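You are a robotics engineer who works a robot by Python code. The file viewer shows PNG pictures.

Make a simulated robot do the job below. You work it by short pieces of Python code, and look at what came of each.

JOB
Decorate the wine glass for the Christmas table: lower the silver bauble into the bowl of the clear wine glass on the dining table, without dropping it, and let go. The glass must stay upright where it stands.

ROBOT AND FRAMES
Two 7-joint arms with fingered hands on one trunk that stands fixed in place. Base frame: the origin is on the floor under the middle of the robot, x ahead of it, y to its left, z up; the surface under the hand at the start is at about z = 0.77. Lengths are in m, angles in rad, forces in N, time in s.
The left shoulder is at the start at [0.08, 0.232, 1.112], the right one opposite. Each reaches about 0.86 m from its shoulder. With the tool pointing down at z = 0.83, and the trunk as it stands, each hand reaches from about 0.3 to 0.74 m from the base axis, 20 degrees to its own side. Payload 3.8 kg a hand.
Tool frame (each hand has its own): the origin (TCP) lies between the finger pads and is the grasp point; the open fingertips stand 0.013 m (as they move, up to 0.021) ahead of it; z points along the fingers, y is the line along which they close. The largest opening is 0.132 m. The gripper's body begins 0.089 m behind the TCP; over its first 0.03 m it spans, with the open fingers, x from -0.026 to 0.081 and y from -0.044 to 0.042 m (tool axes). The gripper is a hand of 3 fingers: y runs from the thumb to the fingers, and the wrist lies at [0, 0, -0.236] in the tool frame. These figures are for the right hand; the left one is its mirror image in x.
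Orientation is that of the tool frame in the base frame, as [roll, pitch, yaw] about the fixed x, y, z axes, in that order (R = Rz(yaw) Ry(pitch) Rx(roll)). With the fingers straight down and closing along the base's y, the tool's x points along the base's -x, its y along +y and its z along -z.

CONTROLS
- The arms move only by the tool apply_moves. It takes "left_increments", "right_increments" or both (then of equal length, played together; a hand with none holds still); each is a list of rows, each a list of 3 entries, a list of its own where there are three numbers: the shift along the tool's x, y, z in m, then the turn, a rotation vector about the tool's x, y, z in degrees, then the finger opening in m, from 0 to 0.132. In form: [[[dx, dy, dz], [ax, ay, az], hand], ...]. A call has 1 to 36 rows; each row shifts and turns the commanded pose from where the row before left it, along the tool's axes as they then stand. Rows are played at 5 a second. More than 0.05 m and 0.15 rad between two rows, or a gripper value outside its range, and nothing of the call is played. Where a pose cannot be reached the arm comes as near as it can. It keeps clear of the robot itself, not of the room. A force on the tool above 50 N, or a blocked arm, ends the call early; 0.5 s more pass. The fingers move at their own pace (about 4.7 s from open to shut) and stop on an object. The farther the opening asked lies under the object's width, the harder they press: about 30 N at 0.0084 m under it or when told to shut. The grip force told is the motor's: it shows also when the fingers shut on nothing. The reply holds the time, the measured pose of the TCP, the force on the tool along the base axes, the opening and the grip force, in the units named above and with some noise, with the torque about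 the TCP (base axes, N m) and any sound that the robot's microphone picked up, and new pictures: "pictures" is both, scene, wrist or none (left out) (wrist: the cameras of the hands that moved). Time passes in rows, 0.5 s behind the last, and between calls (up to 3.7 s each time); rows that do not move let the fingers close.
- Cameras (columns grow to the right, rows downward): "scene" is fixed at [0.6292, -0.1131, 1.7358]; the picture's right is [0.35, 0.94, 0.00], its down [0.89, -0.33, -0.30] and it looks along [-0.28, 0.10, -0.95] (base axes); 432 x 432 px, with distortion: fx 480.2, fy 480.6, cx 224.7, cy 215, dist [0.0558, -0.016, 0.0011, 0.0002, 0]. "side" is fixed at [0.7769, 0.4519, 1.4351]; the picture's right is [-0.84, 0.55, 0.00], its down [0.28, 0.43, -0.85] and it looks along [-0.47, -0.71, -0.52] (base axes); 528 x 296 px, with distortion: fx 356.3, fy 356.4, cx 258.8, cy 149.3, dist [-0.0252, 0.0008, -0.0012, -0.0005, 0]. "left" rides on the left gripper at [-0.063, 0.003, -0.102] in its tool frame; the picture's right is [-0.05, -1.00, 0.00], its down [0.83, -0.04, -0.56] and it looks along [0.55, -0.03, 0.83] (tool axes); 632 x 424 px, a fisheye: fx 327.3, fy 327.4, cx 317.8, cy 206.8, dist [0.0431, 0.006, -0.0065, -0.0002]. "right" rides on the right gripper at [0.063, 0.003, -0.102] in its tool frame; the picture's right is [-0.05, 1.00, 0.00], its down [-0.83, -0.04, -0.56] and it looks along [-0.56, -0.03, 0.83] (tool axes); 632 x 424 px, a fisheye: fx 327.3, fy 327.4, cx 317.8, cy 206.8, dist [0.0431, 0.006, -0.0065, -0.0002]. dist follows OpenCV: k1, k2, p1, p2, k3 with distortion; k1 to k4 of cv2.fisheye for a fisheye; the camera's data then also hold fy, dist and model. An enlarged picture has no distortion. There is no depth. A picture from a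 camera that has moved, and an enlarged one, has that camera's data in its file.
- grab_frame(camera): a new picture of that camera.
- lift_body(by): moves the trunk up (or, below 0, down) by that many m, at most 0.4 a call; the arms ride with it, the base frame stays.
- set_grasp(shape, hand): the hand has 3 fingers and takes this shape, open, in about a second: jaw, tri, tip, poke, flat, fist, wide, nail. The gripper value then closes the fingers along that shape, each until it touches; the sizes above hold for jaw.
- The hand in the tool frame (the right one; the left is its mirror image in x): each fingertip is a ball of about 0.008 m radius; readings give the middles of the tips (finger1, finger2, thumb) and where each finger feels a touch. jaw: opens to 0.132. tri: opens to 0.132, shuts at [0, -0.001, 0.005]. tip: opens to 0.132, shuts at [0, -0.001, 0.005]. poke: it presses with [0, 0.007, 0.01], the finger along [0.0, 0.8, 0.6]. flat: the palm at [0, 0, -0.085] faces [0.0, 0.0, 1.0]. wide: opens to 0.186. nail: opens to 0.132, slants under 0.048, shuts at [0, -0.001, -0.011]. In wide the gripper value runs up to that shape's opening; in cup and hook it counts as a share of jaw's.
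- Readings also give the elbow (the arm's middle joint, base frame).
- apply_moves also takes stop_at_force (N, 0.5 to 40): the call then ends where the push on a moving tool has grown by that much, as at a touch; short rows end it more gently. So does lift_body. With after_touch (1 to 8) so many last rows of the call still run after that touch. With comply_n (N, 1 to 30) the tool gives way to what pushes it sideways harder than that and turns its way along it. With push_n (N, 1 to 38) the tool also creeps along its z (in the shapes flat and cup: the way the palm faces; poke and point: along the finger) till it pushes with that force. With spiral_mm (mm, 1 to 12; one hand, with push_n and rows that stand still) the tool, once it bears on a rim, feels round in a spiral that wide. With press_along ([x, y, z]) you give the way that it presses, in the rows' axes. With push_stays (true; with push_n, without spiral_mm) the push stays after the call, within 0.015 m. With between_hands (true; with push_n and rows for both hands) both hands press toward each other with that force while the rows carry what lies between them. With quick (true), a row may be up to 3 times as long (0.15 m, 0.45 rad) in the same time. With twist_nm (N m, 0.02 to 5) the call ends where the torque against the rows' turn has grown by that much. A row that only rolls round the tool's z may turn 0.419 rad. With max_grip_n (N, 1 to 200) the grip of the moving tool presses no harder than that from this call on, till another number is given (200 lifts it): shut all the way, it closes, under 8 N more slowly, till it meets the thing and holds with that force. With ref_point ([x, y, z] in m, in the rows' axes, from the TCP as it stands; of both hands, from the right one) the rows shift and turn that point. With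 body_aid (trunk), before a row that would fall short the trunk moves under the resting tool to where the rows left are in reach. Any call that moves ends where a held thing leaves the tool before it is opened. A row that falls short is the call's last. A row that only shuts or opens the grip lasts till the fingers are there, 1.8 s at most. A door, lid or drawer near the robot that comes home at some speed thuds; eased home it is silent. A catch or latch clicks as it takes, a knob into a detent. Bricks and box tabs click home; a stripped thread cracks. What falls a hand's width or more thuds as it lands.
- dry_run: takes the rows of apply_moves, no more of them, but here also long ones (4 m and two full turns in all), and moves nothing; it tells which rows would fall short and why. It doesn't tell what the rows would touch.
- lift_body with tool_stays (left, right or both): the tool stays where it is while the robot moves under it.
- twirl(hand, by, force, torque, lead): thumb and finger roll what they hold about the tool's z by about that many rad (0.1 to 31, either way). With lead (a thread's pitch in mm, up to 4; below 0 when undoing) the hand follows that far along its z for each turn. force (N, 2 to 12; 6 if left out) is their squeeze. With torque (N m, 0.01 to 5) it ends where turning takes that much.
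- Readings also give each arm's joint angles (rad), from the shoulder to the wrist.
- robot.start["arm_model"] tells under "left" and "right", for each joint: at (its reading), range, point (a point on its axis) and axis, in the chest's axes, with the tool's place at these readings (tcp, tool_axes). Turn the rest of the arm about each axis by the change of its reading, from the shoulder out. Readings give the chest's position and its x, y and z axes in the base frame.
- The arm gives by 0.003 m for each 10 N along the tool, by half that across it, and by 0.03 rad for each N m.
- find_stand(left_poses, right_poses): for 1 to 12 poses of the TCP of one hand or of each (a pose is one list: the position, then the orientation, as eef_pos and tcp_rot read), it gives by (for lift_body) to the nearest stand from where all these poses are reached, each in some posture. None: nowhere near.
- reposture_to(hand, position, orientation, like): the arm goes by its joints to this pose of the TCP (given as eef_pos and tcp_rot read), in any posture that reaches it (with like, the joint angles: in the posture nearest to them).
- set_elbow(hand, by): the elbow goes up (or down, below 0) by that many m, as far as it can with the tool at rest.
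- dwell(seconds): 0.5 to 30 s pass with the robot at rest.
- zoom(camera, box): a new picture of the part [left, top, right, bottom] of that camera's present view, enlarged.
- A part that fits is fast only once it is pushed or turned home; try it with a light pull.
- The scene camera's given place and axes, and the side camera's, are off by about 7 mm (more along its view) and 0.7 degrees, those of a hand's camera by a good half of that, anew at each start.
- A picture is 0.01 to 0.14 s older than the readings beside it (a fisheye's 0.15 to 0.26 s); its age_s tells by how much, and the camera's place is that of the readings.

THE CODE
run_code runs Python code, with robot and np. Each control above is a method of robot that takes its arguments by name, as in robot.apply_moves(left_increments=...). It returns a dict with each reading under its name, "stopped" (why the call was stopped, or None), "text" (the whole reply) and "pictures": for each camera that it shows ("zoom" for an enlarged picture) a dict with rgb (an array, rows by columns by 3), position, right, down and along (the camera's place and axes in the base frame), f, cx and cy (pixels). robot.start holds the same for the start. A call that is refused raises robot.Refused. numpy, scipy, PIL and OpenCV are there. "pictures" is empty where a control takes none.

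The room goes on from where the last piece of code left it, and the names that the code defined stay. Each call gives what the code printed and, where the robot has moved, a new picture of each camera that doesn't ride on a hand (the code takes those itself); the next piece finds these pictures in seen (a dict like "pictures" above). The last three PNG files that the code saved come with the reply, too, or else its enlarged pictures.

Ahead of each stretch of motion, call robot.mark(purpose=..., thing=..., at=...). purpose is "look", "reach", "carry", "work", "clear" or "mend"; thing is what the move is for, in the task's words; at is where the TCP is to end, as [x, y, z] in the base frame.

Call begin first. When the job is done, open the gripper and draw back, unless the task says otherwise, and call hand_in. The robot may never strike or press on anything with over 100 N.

Request:
begin()

```text
The code runs in /workdir/runs/start0.
clock: 0.0
left_eef_pos: [0.4755, 0.1745, 1.1697]
left_tcp_rot: [-3.142, -0.001, 3.14]
left_force: [-0.2, -0.8, 0.0]
left_torque: [-0.01, -0.01, -0.03]
left_width: 0.132
left_gripper_force: 0.0
left_shape: jaw
left_fingertips: [[-0.0117, 0.0739, 0.0049], [0.0124, 0.0741, 0.0042], [-0.0001, -0.0752, 0.0035]]
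left_joint angles: [2.403, 1.131, -1.216, 1.491, -1.1, 2.011, -0.538]
left_elbow: [0.3157, 0.3862, 1.2663]
right_eef_pos: [0.4138, -0.2655, 1.1406]
right_tcp_rot: [-3.141, 0.001, 3.141]
right_force: [0.1, -0.8, 0.2]
right_torque: [-0.02, 0.01, 0.02]
right_width: 0.1318
right_gripper_force: 0.1
right_shape: jaw
right_fingertips: [[0.0118, 0.0736, 0.0045], [-0.0113, 0.0747, 0.0049], [0.0, -0.0748, 0.0039]]
right_joint angles: [0.15, 2.501, 0.656, 1.663, -0.689, 1.635, 2.187]
right_elbow: [0.1609, -0.4209, 1.334]
trunk travel left (down, up): [-0.395, 0.087]
chest position: [0.0355, 0.0009, 1.0952]
chest axes: [[0.9099, -0.0002, -0.4148], [0.0002, 1.0, 0.0], [0.4148, -0.0001, 0.9099]]
at 0 s; pictures: scene, side
```

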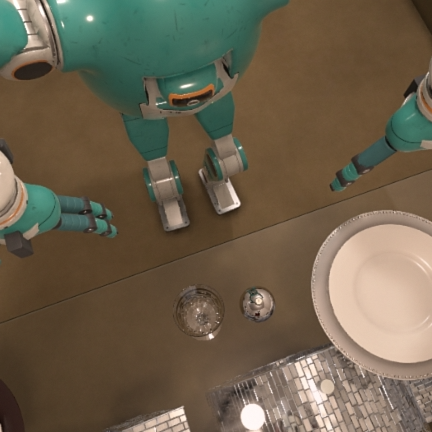

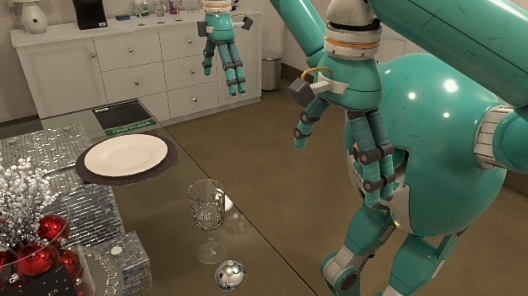

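```python
from PIL import Image
import cv2
print(robot.start.keys())
zs=robot.zoom(camera="scene", box=[165,255,285,375])
zd=robot.zoom(camera="side", box=[160,170,280,296])
def cam(p): return {k:v for k,v in p.items() if k!='rgb'}
for z in (zs,zd):
    print(z['text']); print(cam(z['pictures']['zoom']), z['pictures']['zoom']['rgb'].shape)
Image.fromarray(zs['pictures']['zoom']['rgb']).save('zs.png')
Image.fromarray(zd['pictures']['zoom']['rgb']).save('zd.png')
```

```text
dict_keys(['stopped', 'text', 'clock', 'left_eef_pos', 'left_tcp_rot', 'left_force', 'left_torque', 'left_width', 'left_gripper_force', 'left_shape', 'left_fingertips', 'left_joint angles', 'left_elbow', 'right_eef_pos', 'right_tcp_rot', 'right_force', 'right_torque', 'right_width', 'right_gripper_force', 'right_shape', 'right_fingertips', 'right_joint angles', 'right_elbow', 'trunk travel left (down, up)', 'chest position', 'chest axes', 'pictures', 'arm_model'])
3.60 times; it has an f, cx and cy of its own
{'position': array([ 0.6292, -0.1131,  1.7358]), 'right': array([0.3455, 0.9384, 0.    ]), 'down': array([ 0.8944, -0.3293, -0.3025]), 'along': array([-0.2839,  0.1045, -0.9531]), 'f': 1730.3, 'cx': 214.9, 'cy': -142.0, 'age_s': 0.036} (432, 432, 3)
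2.33 times; it has an f, cx and cy of its own
{'position': array([0.7769, 0.4519, 1.4351]), 'right': array([-0.8366,  0.5479,  0.    ]), 'down': array([ 0.2844,  0.4343, -0.8547]), 'along': array([-0.4683, -0.715 , -0.5191]), 'f': 830.0, 'cx': 354.9, 'cy': -48.2, 'age_s': 0.028} (296, 528, 3)
at 0 s; pictures: zs.png, zd.png
```

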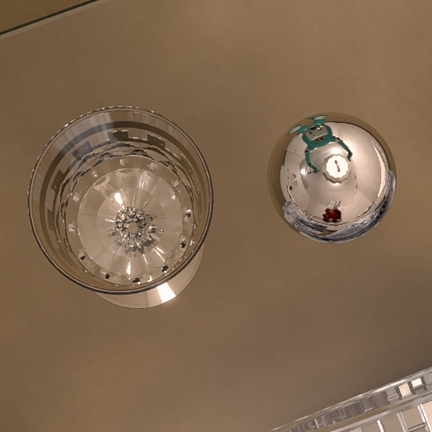

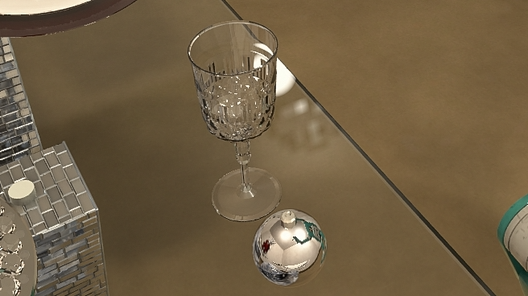

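```python
Z={}
def zoom(name,camera,box,scale=2):
    z=robot.zoom(camera=camera, box=box)['pictures']['zoom']
    Z[name]=z
    im=Image.fromarray(z['rgb']); im=im.resize((im.width*scale,im.height*scale),Image.LANCZOS); im.save(name+'.png')
    print(name,cam(z),z['rgb'].shape)
    return z
zoom('sg','scene',[168,272,278,352]);
zoom('dg','side',[175,172,240,238]);
zoom('db','side',[190,230,255,296]);
```

```text
sg {'position': array([ 0.6292, -0.1131,  1.7358]), 'right': array([0.3455, 0.9384, 0.    ]), 'down': array([ 0.8944, -0.3293, -0.3025]), 'along': array([-0.2839,  0.1045, -0.9531]), 'f': 1889.1, 'cx': 222.6, 'cy': -163.8, 'age_s': 0.036} (432, 432, 3)
dg {'position': array([0.7769, 0.4519, 1.4351]), 'right': array([-0.8366,  0.5479,  0.    ]), 'down': array([ 0.2844,  0.4343, -0.8547]), 'along': array([-0.4683, -0.715 , -0.5191]), 'f': 1591.0, 'cx': 493.5, 'cy': -101.5, 'age_s': 0.028} (296, 528, 3)
db {'position': array([0.7769, 0.4519, 1.4351]), 'right': array([-0.8366,  0.5479,  0.    ]), 'down': array([ 0.2844,  0.4343, -0.8547]), 'along': array([-0.4683, -0.715 , -0.5191]), 'f': 1578.9, 'cx': 425.7, 'cy': -358.3, 'age_s': 0.028} (296, 528, 3)
at 0 s; pictures: sg.png, dg.png, db.png
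```

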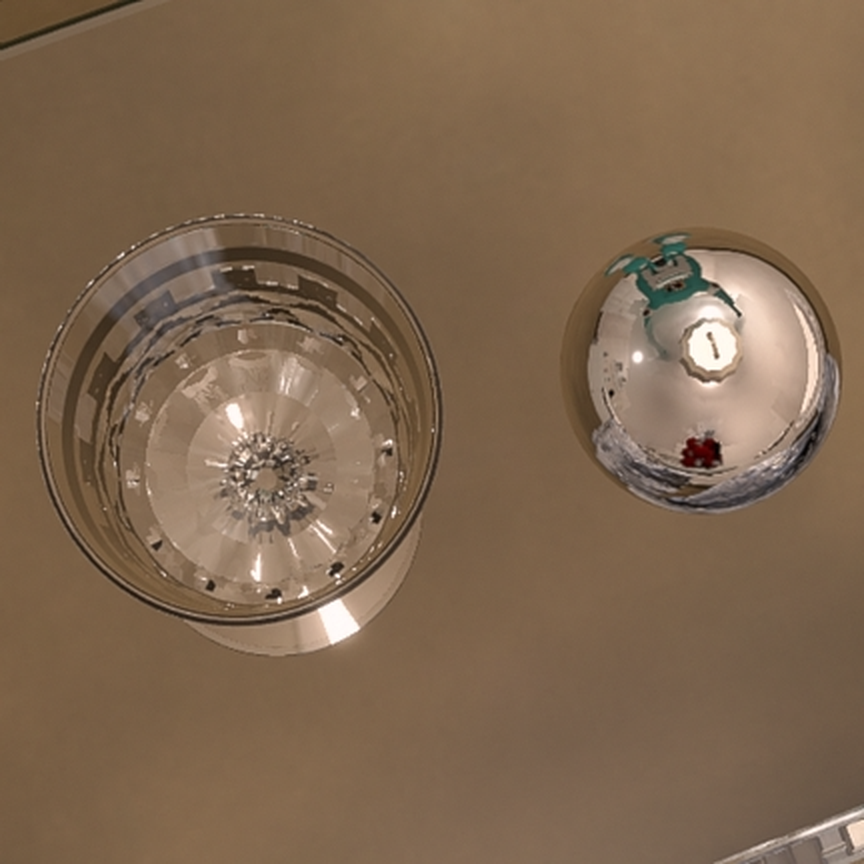

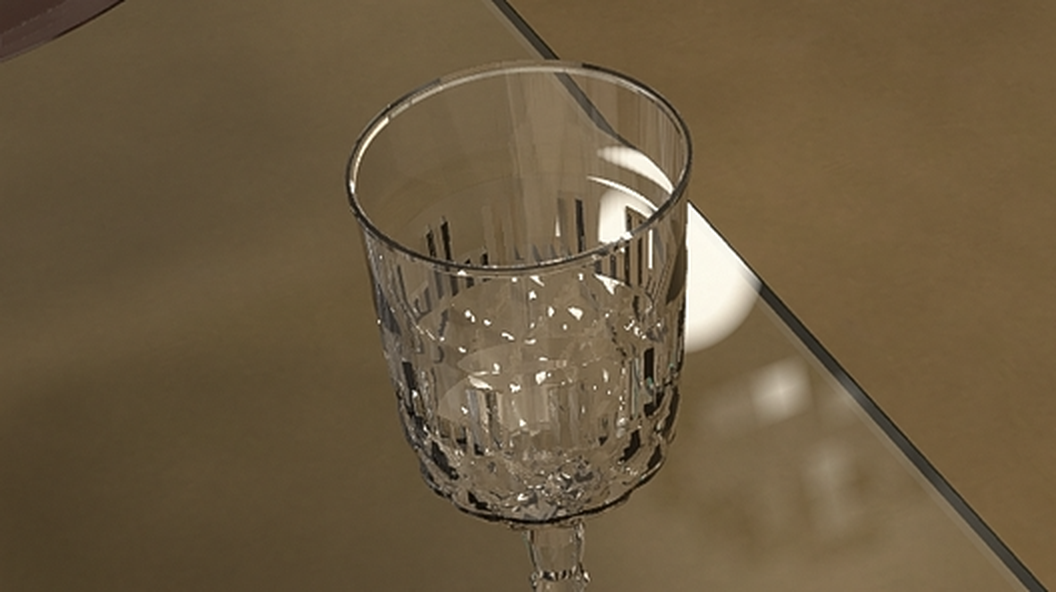

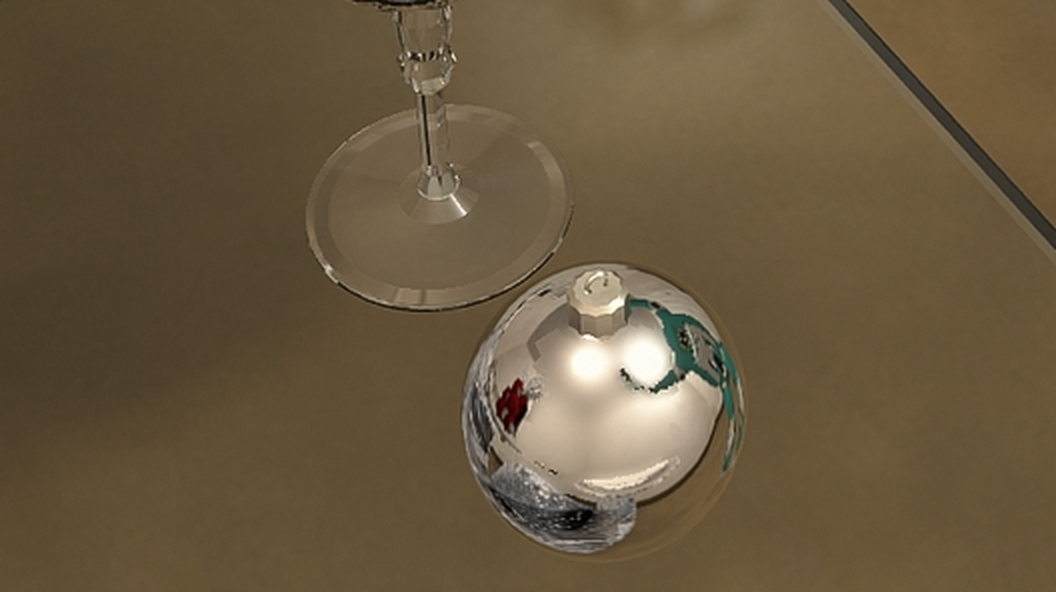

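```python
from scipy.optimize import least_squares
from scipy.spatial.transform import Rotation as Rot
def ray(c,u,v,s=1):
    u=(u+0.5)/s-0.5; v=(v+0.5)/s-0.5
    d=np.array(c['along'])+np.array(c['right'])*(u-c['cx'])/c['f']+np.array(c['down'])*(v-c['cy'])/c['f']
    return np.array(c['position']),d/np.linalg.norm(d)
def proj(c,P,s=1):
    d=np.atleast_2d(P)-np.array(c['position'])
    z=d@c['along']
    uv=np.stack([c['cx']+c['f']*(d@c['right'])/z,c['cy']+c['f']*(d@c['down'])/z],1)
    return (uv+0.5)*s-0.5
def tri(rays):
    A=np.zeros((3,3));b=np.zeros(3)
    for o,d in rays:
        M=np.eye(3)-np.outer(d,d);A+=M;b+=M@o
    P=np.linalg.solve(A,b)
    return P,[np.linalg.norm(np.cross(P-o,d)) for o,d in rays]
def onz(r,z): o,d=r; return o+d*(z-o[2])/d[2]
np.set_printoptions(precision=4,suppress=True)
ball=tri([ray(Z['sg'],701,371,2),ray(Z['db'],604,411,2)]);print('ball',ball)
print('r',141.5/2/1889.1*((ball[0]-Z['sg']['position'])@Z['sg']['along']), 142/2/1578.9*((ball[0]-Z['db']['position'])@Z['db']['along']))
cap=tri([ray(Z['sg'],711,347,2),ray(Z['db'],597,289,2)]);print('cap',cap, 29/2/1578.9*((cap[0]-Z['db']['position'])@Z['db']['along']))
rim=tri([ray(Z['sg'],239.5,419,2),ray(Z['dg'],519,166,2)]);print('rim',rim)
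print('r',203.5/2/1889.1*((rim[0]-Z['sg']['position'])@Z['sg']['along']), 173/2/1591*((rim[0]-Z['dg']['position'])@Z['dg']['along']))
foot=tri([ray(Z['sg'],275,506,2),ray(Z['db'],440,207,2)]);print('foot',foot)
bb=tri([ray(Z['sg'],265,481,2),ray(Z['dg'],553,490,2)]);print('bowl bottom',bb)
```

```text
ball (array([ 0.5423, -0.0141,  0.7977]), [np.float64(0.0017523395180336476), np.float64(0.0017523395180336257)])
r 0.0347991445584032 0.034804096877430295
cap (array([ 0.542 , -0.0144,  0.8405]), [np.float64(0.0017916285648701376), np.float64(0.0017916285648702586)]) 0.006906949517196246
rim (array([ 0.5342, -0.1227,  0.9584]), [np.float64(0.0018986055787318051), np.float64(0.001898605578731849)])
r 0.041307602725083804 0.04196921691103883
foot (array([ 0.5337, -0.1237,  0.7634]), [np.float64(0.0021148341340161136), np.float64(0.002114834134016287)])
bowl bottom (array([ 0.535 , -0.1226,  0.8524]), [np.float64(0.0004904665260513012), np.float64(0.0004904665260513245)])
at 0 s; pictures: none, as the robot has not moved
```

```python
zoom('dc','side',[205,250,255,278]);
for h in ('left','right'):
    p=robot.grab_frame(camera=h)['pictures'][h]; Z[h]=p; print(cam(p))
    Image.fromarray(p['rgb']).resize((1264,848),Image.LANCZOS).save(h+'.png')
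```

```text
dc {'position': array([0.7769, 0.4519, 1.4351]), 'right': array([-0.8366,  0.5479,  0.    ]), 'down': array([ 0.2844,  0.4343, -0.8547]), 'along': array([-0.4683, -0.715 , -0.5191]), 'f': 3718.7, 'cx': 565.8, 'cy': -1054.0, 'age_s': 0.028} (296, 528, 3)
{'position': array([0.5408, 0.1785, 1.2709]), 'right': array([ 0.0535, -0.9985, -0.0005]), 'down': array([-0.8305, -0.0447,  0.555 ]), 'along': array([-0.5544, -0.0292, -0.8318]), 'f': 327.3, 'cx': 317.8, 'cy': 206.8, 'fy': 327.4, 'dist': array([ 0.0431,  0.006 , -0.0065, -0.0002]), 'model': 'fisheye', 'age_s': 0.188}
{'position': array([ 0.353 , -0.2619,  1.2435]), 'right': array([0.0517, 0.9986, 0.0003]), 'down': array([ 0.8297, -0.0432,  0.5565]), 'along': array([ 0.5557, -0.0285, -0.8308]), 'f': 327.3, 'cx': 317.8, 'cy': 206.8, 'fy': 327.4, 'dist': array([ 0.0431,  0.006 , -0.0065, -0.0002]), 'model': 'fisheye', 'age_s': 0.226}
at 0 s; pictures: dc.png, left.png, right.png
```

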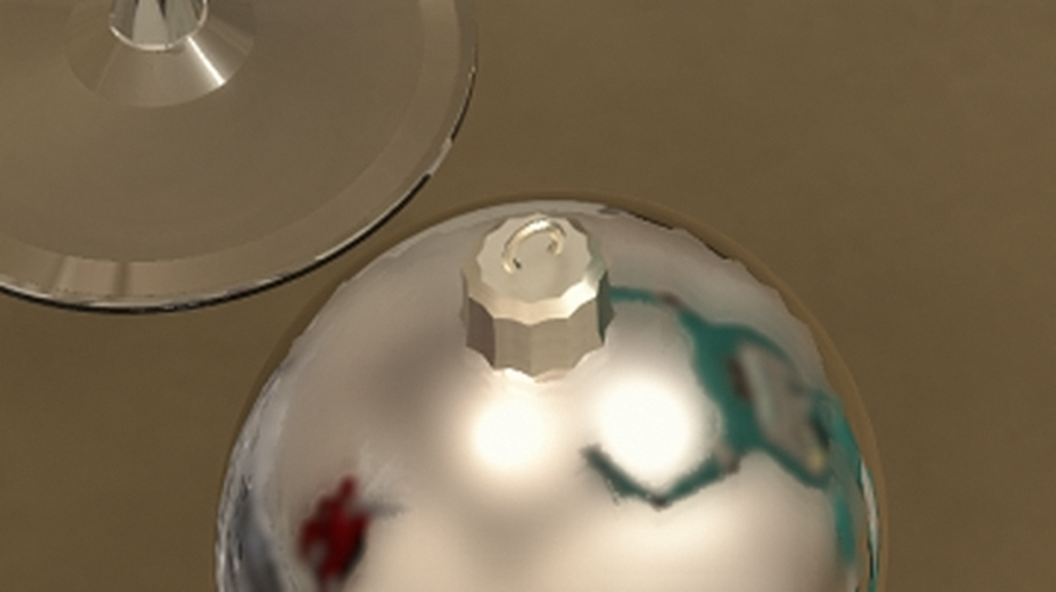

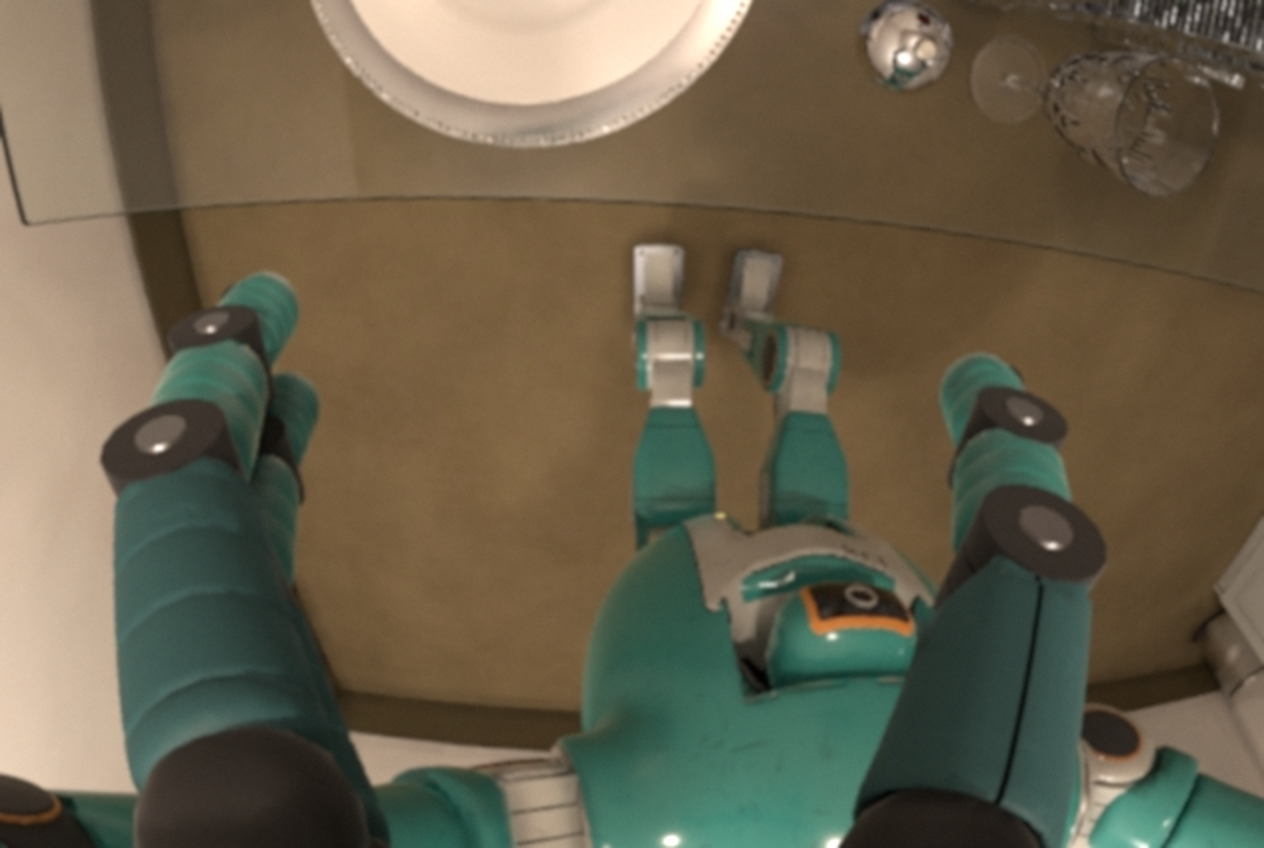

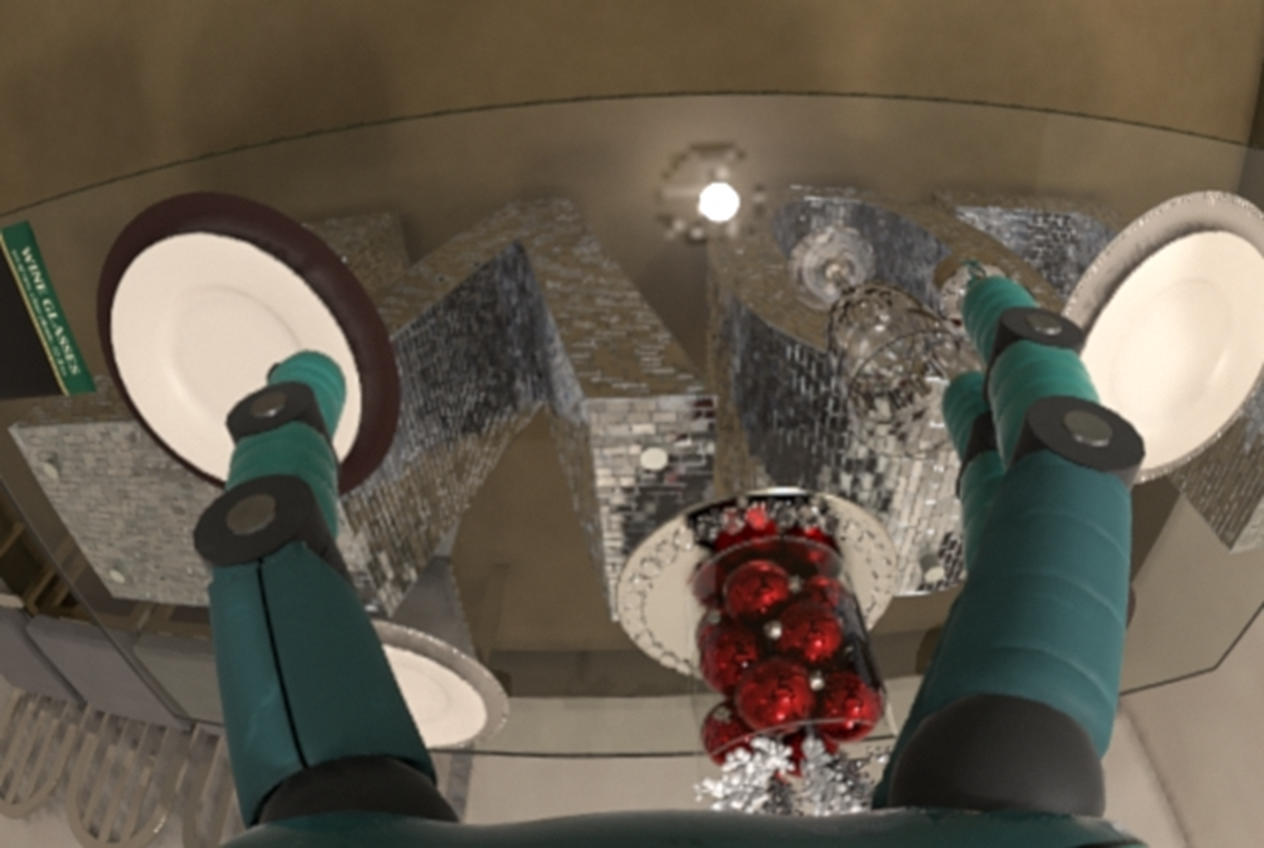

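```python
zoom('lb','left',[420,0,620,110]);
zoom('rb','right',[380,100,540,240]);
zoom('dg2','side',[180,200,235,236]);
```

```text
lb {'position': array([0.5408, 0.1785, 1.2709]), 'right': array([ 0.0535, -0.9985, -0.0005]), 'down': array([-0.8305, -0.0447,  0.555 ]), 'along': array([-0.5544, -0.0292, -0.8318]), 'f': 539.3, 'cx': -178.2, 'cy': 677.1, 'age_s': 0.188} (632, 632, 3)
rb {'position': array([ 0.353 , -0.2619,  1.2435]), 'right': array([0.0517, 0.9986, 0.0003]), 'down': array([ 0.8297, -0.0432,  0.5565]), 'along': array([ 0.5557, -0.0285, -0.8308]), 'f': 1014.8, 'cx': -195.6, 'cy': 455.0, 'age_s': 0.226} (632, 632, 3)
dg2 {'position': array([0.7769, 0.4519, 1.4351]), 'right': array([-0.8366,  0.5479,  0.    ]), 'down': array([ 0.2844,  0.4343, -0.8547]), 'along': array([-0.4683, -0.715 , -0.5191]), 'f': 2910.7, 'cx': 684.0, 'cy': -414.6, 'age_s': 0.028} (296, 528, 3)
at 0 s; pictures: lb.png, rb.png, dg2.png
```

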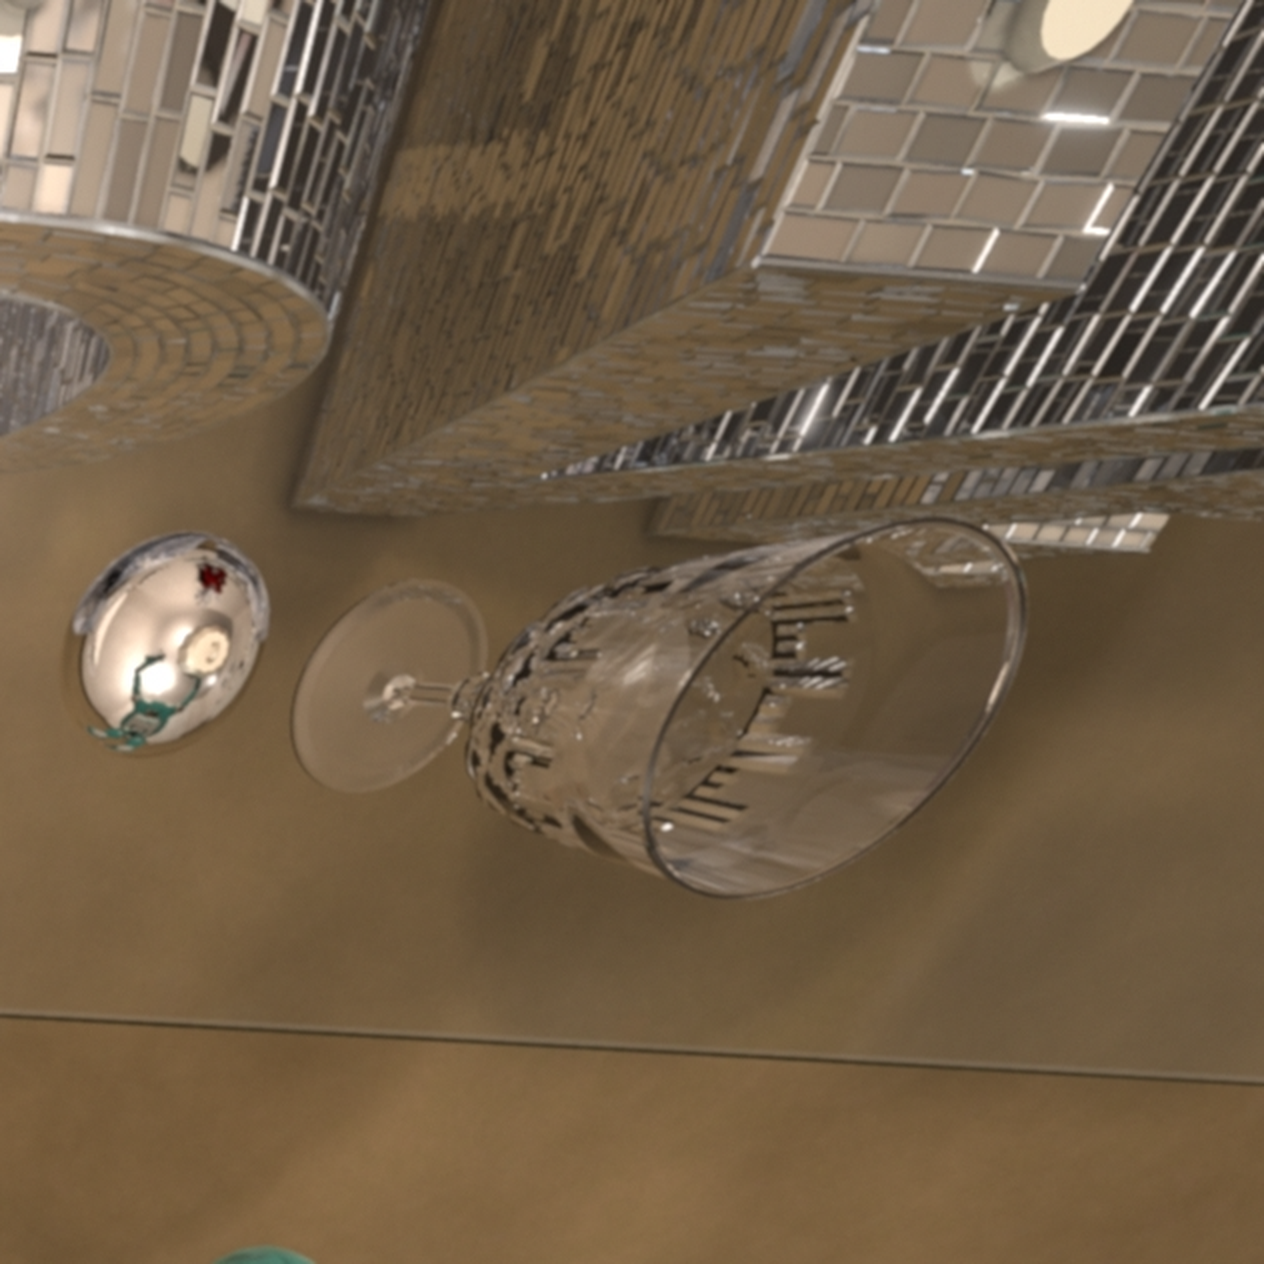

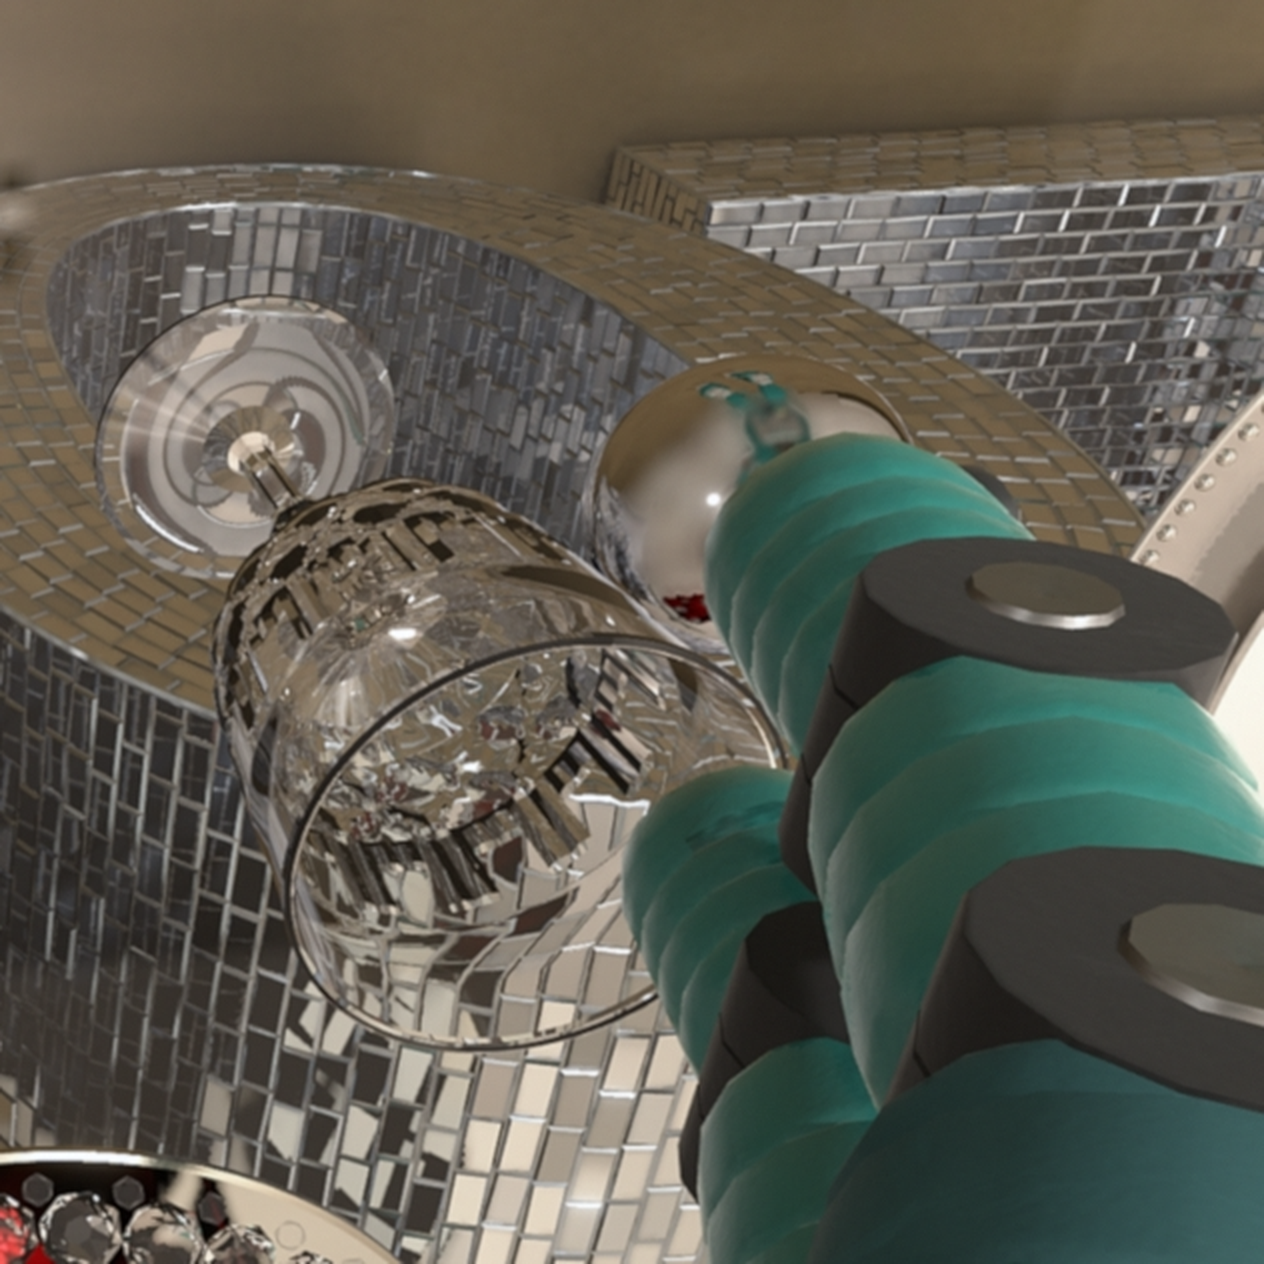

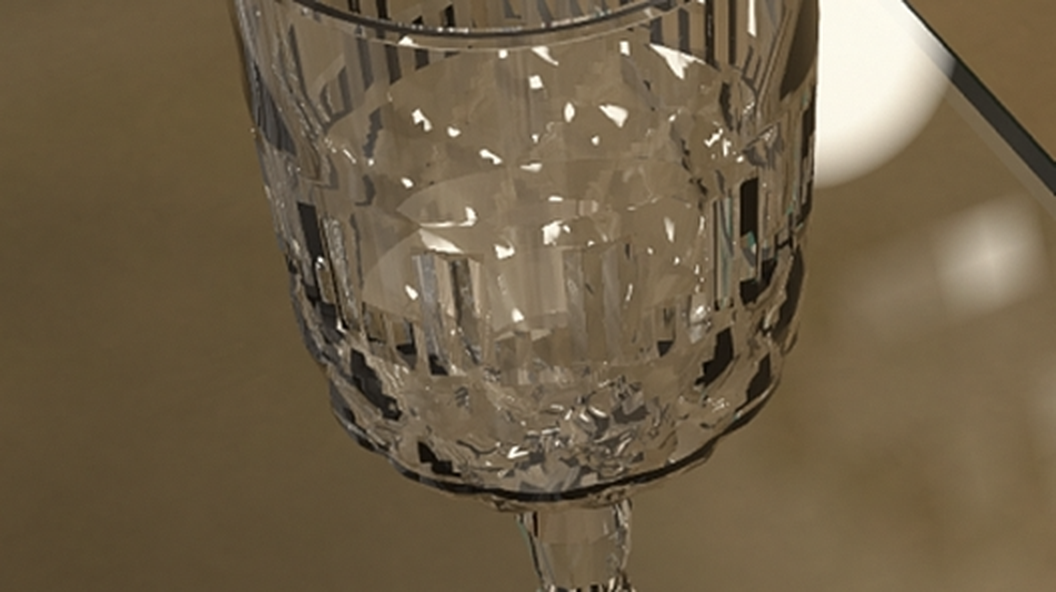

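```python
rimpts={'sg':[(37,420),(239,213),(443,420),(240,625),(96,565),(384,565),(95,274),(383,273)],
'dg':[(346,183),(693,148),(545,60),(495,273),(400,252),(640,234),(400,99),(650,87)],
'lb':[(1028,612),(935,516),(643,805),(735,898),(750,607),(935,795),(850,535)],
'rb':[(284,885),(470,1050),(600,635),(400,694),(760,710),(650,1000),(330,996),(500,648)]}
for k,pts in rimpts.items():
    for z in (0.958,0.963):
        P=np.array([onz(ray(Z[k],u,v,2),z) for u,v in pts])
        r=least_squares(lambda x:np.linalg.norm(P[:,:2]-x[:2],axis=1)-x[2],[.53,-.12,.04])
        print(k,z,r.x,np.abs(r.fun).max().round(4))
print('cap',tri([ray(Z['sg'],711,347,2),ray(Z['dc'],535,258,2),ray(Z['lb'],208,650,2)]))
print('foot',tri([ray(Z['sg'],275,506,2),ray(Z['db'],440,207,2),ray(Z['lb'],389,686,2),ray(Z['rb'],246,436,2)]))
# profile
ax=np.array([0.5342,-0.1227])
P=np.array([onz(ray(Z['dg'],u,v,2),0.9584) for u,v in rimpts['dg']]);ax=least_squares(lambda x:np.linalg.norm(P[:,:2]-x[:2],axis=1)-x[2],[.53,-.12,.04]).x[:2]
for u,v in [(231,5),(246,100),(268,200),(293,300),(305,345),(333,410),(818,20),(815,150),(808,250),(797,340),(778,395)]:
    o,d=ray(Z['dg2'],u,v,2); t=((ax-o[:2])@d[:2])/(d[:2]@d[:2]); p=o+t*d
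    print(round(p[2],4), round(np.linalg.norm(p[:2]-ax),4))
# cap
c=Z['dc']; dep=(cap[0]-c['position'])@c['along']; print('cap dia',148/2/c['f']*dep)
o,d=ray(c,530,324,2); t=((cap[0][:2]-o[:2])@d[:2])/(d[:2]@d[:2]); h=t*np.linalg.norm(d[:2])
for nm,u,v,off in [('top centre',535,258,0),('shoulder',528,324,.0072),('base',530,378,.0072),('loop',537,222,0)]:
    o,d=ray(c,u,v,2); print(nm,(o+d*(h-off)/np.linalg.norm(d[:2])))
o,d=ray(Z['db'],604,411,2); print('ctr',(o+d*(h)/np.linalg.norm(d[:2])))
print(robot.start['arm_model'])
```

```text
sg 0.958 [ 0.5317 -0.1218  0.0413] 0.0004
sg 0.963 [ 0.5324 -0.1218  0.0411] 0.0004
dg 0.958 [ 0.5348 -0.1248  0.0419] 0.0001
dg 0.963 [ 0.5374 -0.1187  0.0414] 0.0001
lb 0.958 [ 0.5383 -0.1184  0.0411] 0.0004
lb 0.963 [ 0.5384 -0.1137  0.0404] 0.0004
rb 0.958 [ 0.5409 -0.118   0.0407] 0.0007
rb 0.963 [ 0.5376 -0.1205  0.04  ] 0.0007
cap (array([ 0.5436, -0.0126,  0.8408]), [np.float64(0.0035577496628906987), np.float64(0.0016253208674446272), np.float64(0.0041896132457121945)])
foot (array([ 0.5372, -0.1188,  0.7701]), [np.float64(0.006438789536885576), np.float64(0.0008969691045202028), np.float64(0.0036389099975010497), np.float64(0.0026809698238969663)])
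0.9378 0.0393
0.9213 0.039
0.9033 0.0378
0.8848 0.0361
0.8763 0.0353
0.8634 0.0326
0.9235 0.0385
0.9004 0.0369
0.8823 0.0351
0.8656 0.0327
0.8554 0.0295
cap dia 0.014966266703508464
top centre [ 0.5432 -0.0151  0.8402]
shoulder [ 0.5474 -0.0091  0.839 ]
base [ 0.5475 -0.0092  0.831 ]
loop [ 0.5429 -0.0149  0.8454]
ctr [ 0.5436 -0.0153  0.7966]
{'left': {'at': [2.40349, 1.13185, -1.21684, 1.49103, -1.09868, 2.00992, -0.53791], 'range': [[-1.15192, 2.96706], [-0.40143, 2.56563], [-2.56563, 2.56563], [0.03491, 2.51327], [-2.86234, 2.86234], [-2.00713, 2.00713], [-3.00197, 3.00197]], 'point': [[0.02, 0.1739, 0.0], [0.0337, 0.2324, 0.0339], [0.0776, 0.2865, 0.1011], [0.1861, 0.3882, 0.2733], [0.2223, 0.3327, 0.3478], [0.272, 0.1754, 0.4651], [0.2948, 0.1754, 0.4151]], 'axis': [[0.0, -0.9553, -0.2955], [-0.7397, -0.1989, 0.6429], [-0.4533, -0.5589, -0.6944], [0.8663, -0.0925, -0.491], [-0.2456, 0.7769, -0.5797], [0.7814, 0.5126, 0.3559], [-0.4149, 0.0006, 0.9099]], 'slides': [False, False, False, False, False, False, False], 'tcp': [0.3701, 0.1753, 0.2501], 'tool_axes': [[-0.9099, -0.0004, -0.4149], [-0.0001, 1.0, -0.0007], [0.4149, -0.0006, -0.9099]]}, 'right': {'at': [0.1508, 2.50141, 0.65624, 1.66365, -0.68958, 1.63502, 2.18672], 'range': [[-1.15192, 2.96706], [-0.40143, 2.56563], [-2.56563, 2.56563], [0.03491, 2.51327], [-2.86234, 2.86234], [-2.00713, 2.00713], [-3.00197, 3.00197]], 'point': [[0.02, -0.1739, 0.0], [0.0231, -0.2428, 0.0002], [0.0145, -0.3008, 0.0772], [0.0155, -0.4206, 0.2707], [0.0829, -0.382, 0.3332], [0.2275, -0.2654, 0.4136], [0.2503, -0.2654, 0.3635]], 'axis': [[0.0, -0.9553, 0.2955], [-0.9887, -0.0444, -0.1434], [-0.0885, -0.5994, 0.7956], [-0.6993, 0.6061, 0.3789], [0.7145, 0.5762, 0.397], [-0.5253, 0.8165, -0.2396], [0.4154, 0.0003, -0.9096]], 'slides':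 [False, False, False, False, False, False, False], 'tcp': [0.3257, -0.2653, 0.1986], 'tool_axes': [[-0.9096, 0.0004, -0.4154], [0.0002, 1.0, 0.0004], [0.4154, 0.0003, -0.9096]]}}
at 0 s; pictures: none, as the robot has not moved
```

```python
from scipy.spatial.transform import Slerp
S={'r':robot.start}
def pose(r=None,h='left'):
    r=r or S['r']; return np.array(r[h+'_eef_pos']),Rot.from_euler('xyz',r[h+'_tcp_rot'])
def rows_from(p,R,pts):
    rows=[]
    for q,Q,w in pts:
        rows.append([R.inv().apply(np.array(q)-p).tolist(),np.degrees((R.inv()*Q).as_rotvec()).tolist(),float(w)]); p,R=np.array(q),Q
    return rows
def bez(P,t):
    P=[np.array(x,float) for x in P]
    while len(P)>1: P=[a*(1-t)+b*t for a,b in zip(P[:-1],P[1:])]
    return P[0]
ease=lambda t:0.5-0.5*np.cos(np.pi*min(max(t,0),1))
Rdown=lambda deg:Rot.from_euler('xyz',[np.pi,0,np.pi+np.radians(deg)])
p0,R0=pose()
RG=Rdown(85)
print(RG.as_matrix())
hover=np.array([0.544,-0.012,0.885])
N=22; sl=Slerp([0,1],Rot.concatenate([R0,RG]))
pts=[(bez([p0,p0+[0.02,-0.06,-0.06],hover+[0,0,0.13],hover],ease(i/N)),sl(ease(i/18)),0.03) for i in range(1,N+1)]
rows1=rows_from(p0,R0,pts)
print(max(np.linalg.norm(r[0]) for r in rows1),max(np.radians(np.linalg.norm(r[1])) for r in rows1))
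more=[([0.544,-0.012,0.845],RG,0.03),([0.544,-0.012,1.0],RG,0.03),([0.544,-0.03,1.06],RG,0.03),([0.537,-0.12,1.07],RG,0.03),([0.537,-0.12,0.94],RG,0.03),([0.537,-0.12,1.05],RG,0.03),([0.5,0.0,1.1],RG,0.03)]
print(robot.dry_run(left_increments=rows_from(p0,R0,pts+more))['text'])
for q,Q,w in pts: print(q,np.degrees((Q*R0.inv()).as_rotvec())[2].round(0))
```

```text
[[-0.0872 -0.9962 -0.    ]
 [-0.9962  0.0872  0.    ]
 [ 0.      0.     -1.    ]]
0.027024665656538032 0.12894445467089485
every row is in reach
left fingertips at the last pose, as now bent (base frame): [[0.428, 0.019, 1.094], [0.426, -0.005, 1.094], [0.576, -0.006, 1.095]]
[0.4758 0.1736 1.1688] 1.0
[0.4767 0.1708 1.166 ] 3.0
[0.4784 0.166  1.1614] 6.0
[0.4808 0.1591 1.1548] 10.0
[0.484  0.1499 1.1462] 15.0
[0.488  0.1385 1.1355] 21.0
[0.4929 0.125  1.1229] 28.0
[0.4984 0.1097 1.1082] 35.0
[0.5045 0.0931 1.0916] 43.0
[0.5109 0.0758 1.0733] 50.0
[0.5172 0.0587 1.0536] 57.0
[0.5233 0.0426 1.0328] 64.0
[0.5288 0.028  1.0114] 70.0
[0.5335 0.0156 0.99  ] 75.0
[0.5373 0.0057 0.969 ] 79.0
[ 0.5401 -0.0017  0.9492] 83.0
[ 0.542  -0.0067  0.9311] 84.0
[ 0.5431 -0.0097  0.9153] 85.0
[ 0.5437 -0.0112  0.9024] 85.0
[ 0.5439 -0.0118  0.8929] 85.0
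[ 0.544 -0.012  0.887] 85.0
[ 0.544 -0.012  0.885] 85.0
at 0 s; pictures: scene, side
```

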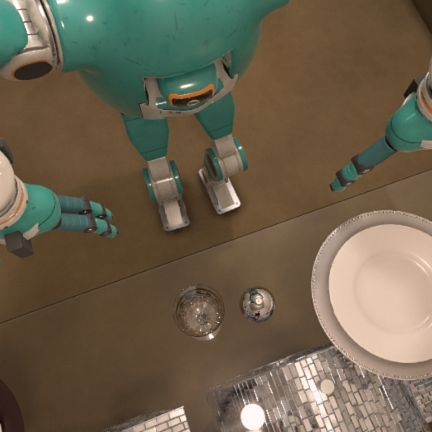

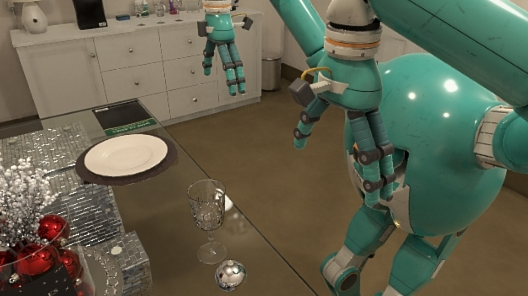

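```python
hover=np.array([0.544,-0.012,0.878])
pts=[(bez([p0,p0+[0.02,-0.06,-0.06],hover+[0,0,0.13],hover],ease(i/N)),sl(ease(i/18)),0.026) for i in range(1,N+1)]
robot.mark(purpose="reach",thing="silver bauble",at=[0.544,-0.012,0.845])
r=robot.apply_moves(left_increments=rows_from(p0,R0,pts),pictures="wrist"); S['r']=r; print(r['text'])
p=robot.grab_frame(camera='left')['pictures']['left']; Z['l1']=p
Image.fromarray(p['rgb']).resize((1264,848),Image.LANCZOS).save('l1.png')
zoom('l1z','left',[230,90,410,270]);
zoom('d1','side',[180,215,280,296]);
```

```text
clock: 4.7
left_eef_pos: [0.545, -0.0113, 0.8782]
left_tcp_rot: [3.139, -0.003, -1.655]
left_force: [0.2, -0.1, 0.1]
left_torque: [0.0, -0.02, 0.02]
left_width: 0.0261
left_gripper_force: 0.1
left_shape: jaw
left_fingertips: [[-0.0116, 0.0209, 0.0048], [0.0126, 0.0213, 0.0059], [0.0001, -0.0217, 0.004]]
left_joint angles: [2.203, 0.595, -1.689, 1.332, -1.236, 1.318, 1.049]
left_elbow: [0.397, 0.2415, 1.1775]
right_eef_pos: [0.4139, -0.2655, 1.1406]
right_tcp_rot: [-3.141, 0.001, 3.141]
right_force: [0.6, 0.4, 0.0]
right_torque: [0.02, -0.01, -0.02]
right_width: 0.1318
right_gripper_force: 0.0
right_shape: jaw
right_fingertips: [[0.0118, 0.0736, 0.0045], [-0.0113, 0.0747, 0.0049], [0.0, -0.0748, 0.0039]]
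right_joint angles: [0.154, 2.501, 0.656, 1.663, -0.689, 1.637, 2.187]
right_elbow: [0.162, -0.4215, 1.3339]
left joints allow a turn about the tool's z of: [4.014, -2.443]
trunk travel left (down, up): [-0.395, 0.087]
chest position: [0.0357, 0.0009, 1.0947]
chest axes: [[0.9095, 0.0, -0.4158], [0.0, 1.0, 0.0], [0.4158, 0.0, 0.9095]]
l1z {'position': array([0.5486, 0.0519, 0.9786]), 'right': array([ 0.9994, -0.0335, -0.0018]), 'down': array([-0.0268, -0.8304,  0.5565]), 'along': array([-0.0202, -0.5562, -0.8309]), 'f': 1081.5, 'cx': 307.6, 'cy': 413.2, 'age_s': 0.183} (632, 632, 3)
d1 {'position': array([0.7769, 0.4519, 1.4351]), 'right': array([-0.8366,  0.5479,  0.    ]), 'down': array([ 0.2844,  0.4343, -0.8547]), 'along': array([-0.4683, -0.715 , -0.5191]), 'f': 1289.7, 'cx': 368.8, 'cy': -238.3, 'age_s': 0.023} (296, 528, 3)
at 5 s; pictures: scene, side, l1.png, l1z.png, d1.png
```

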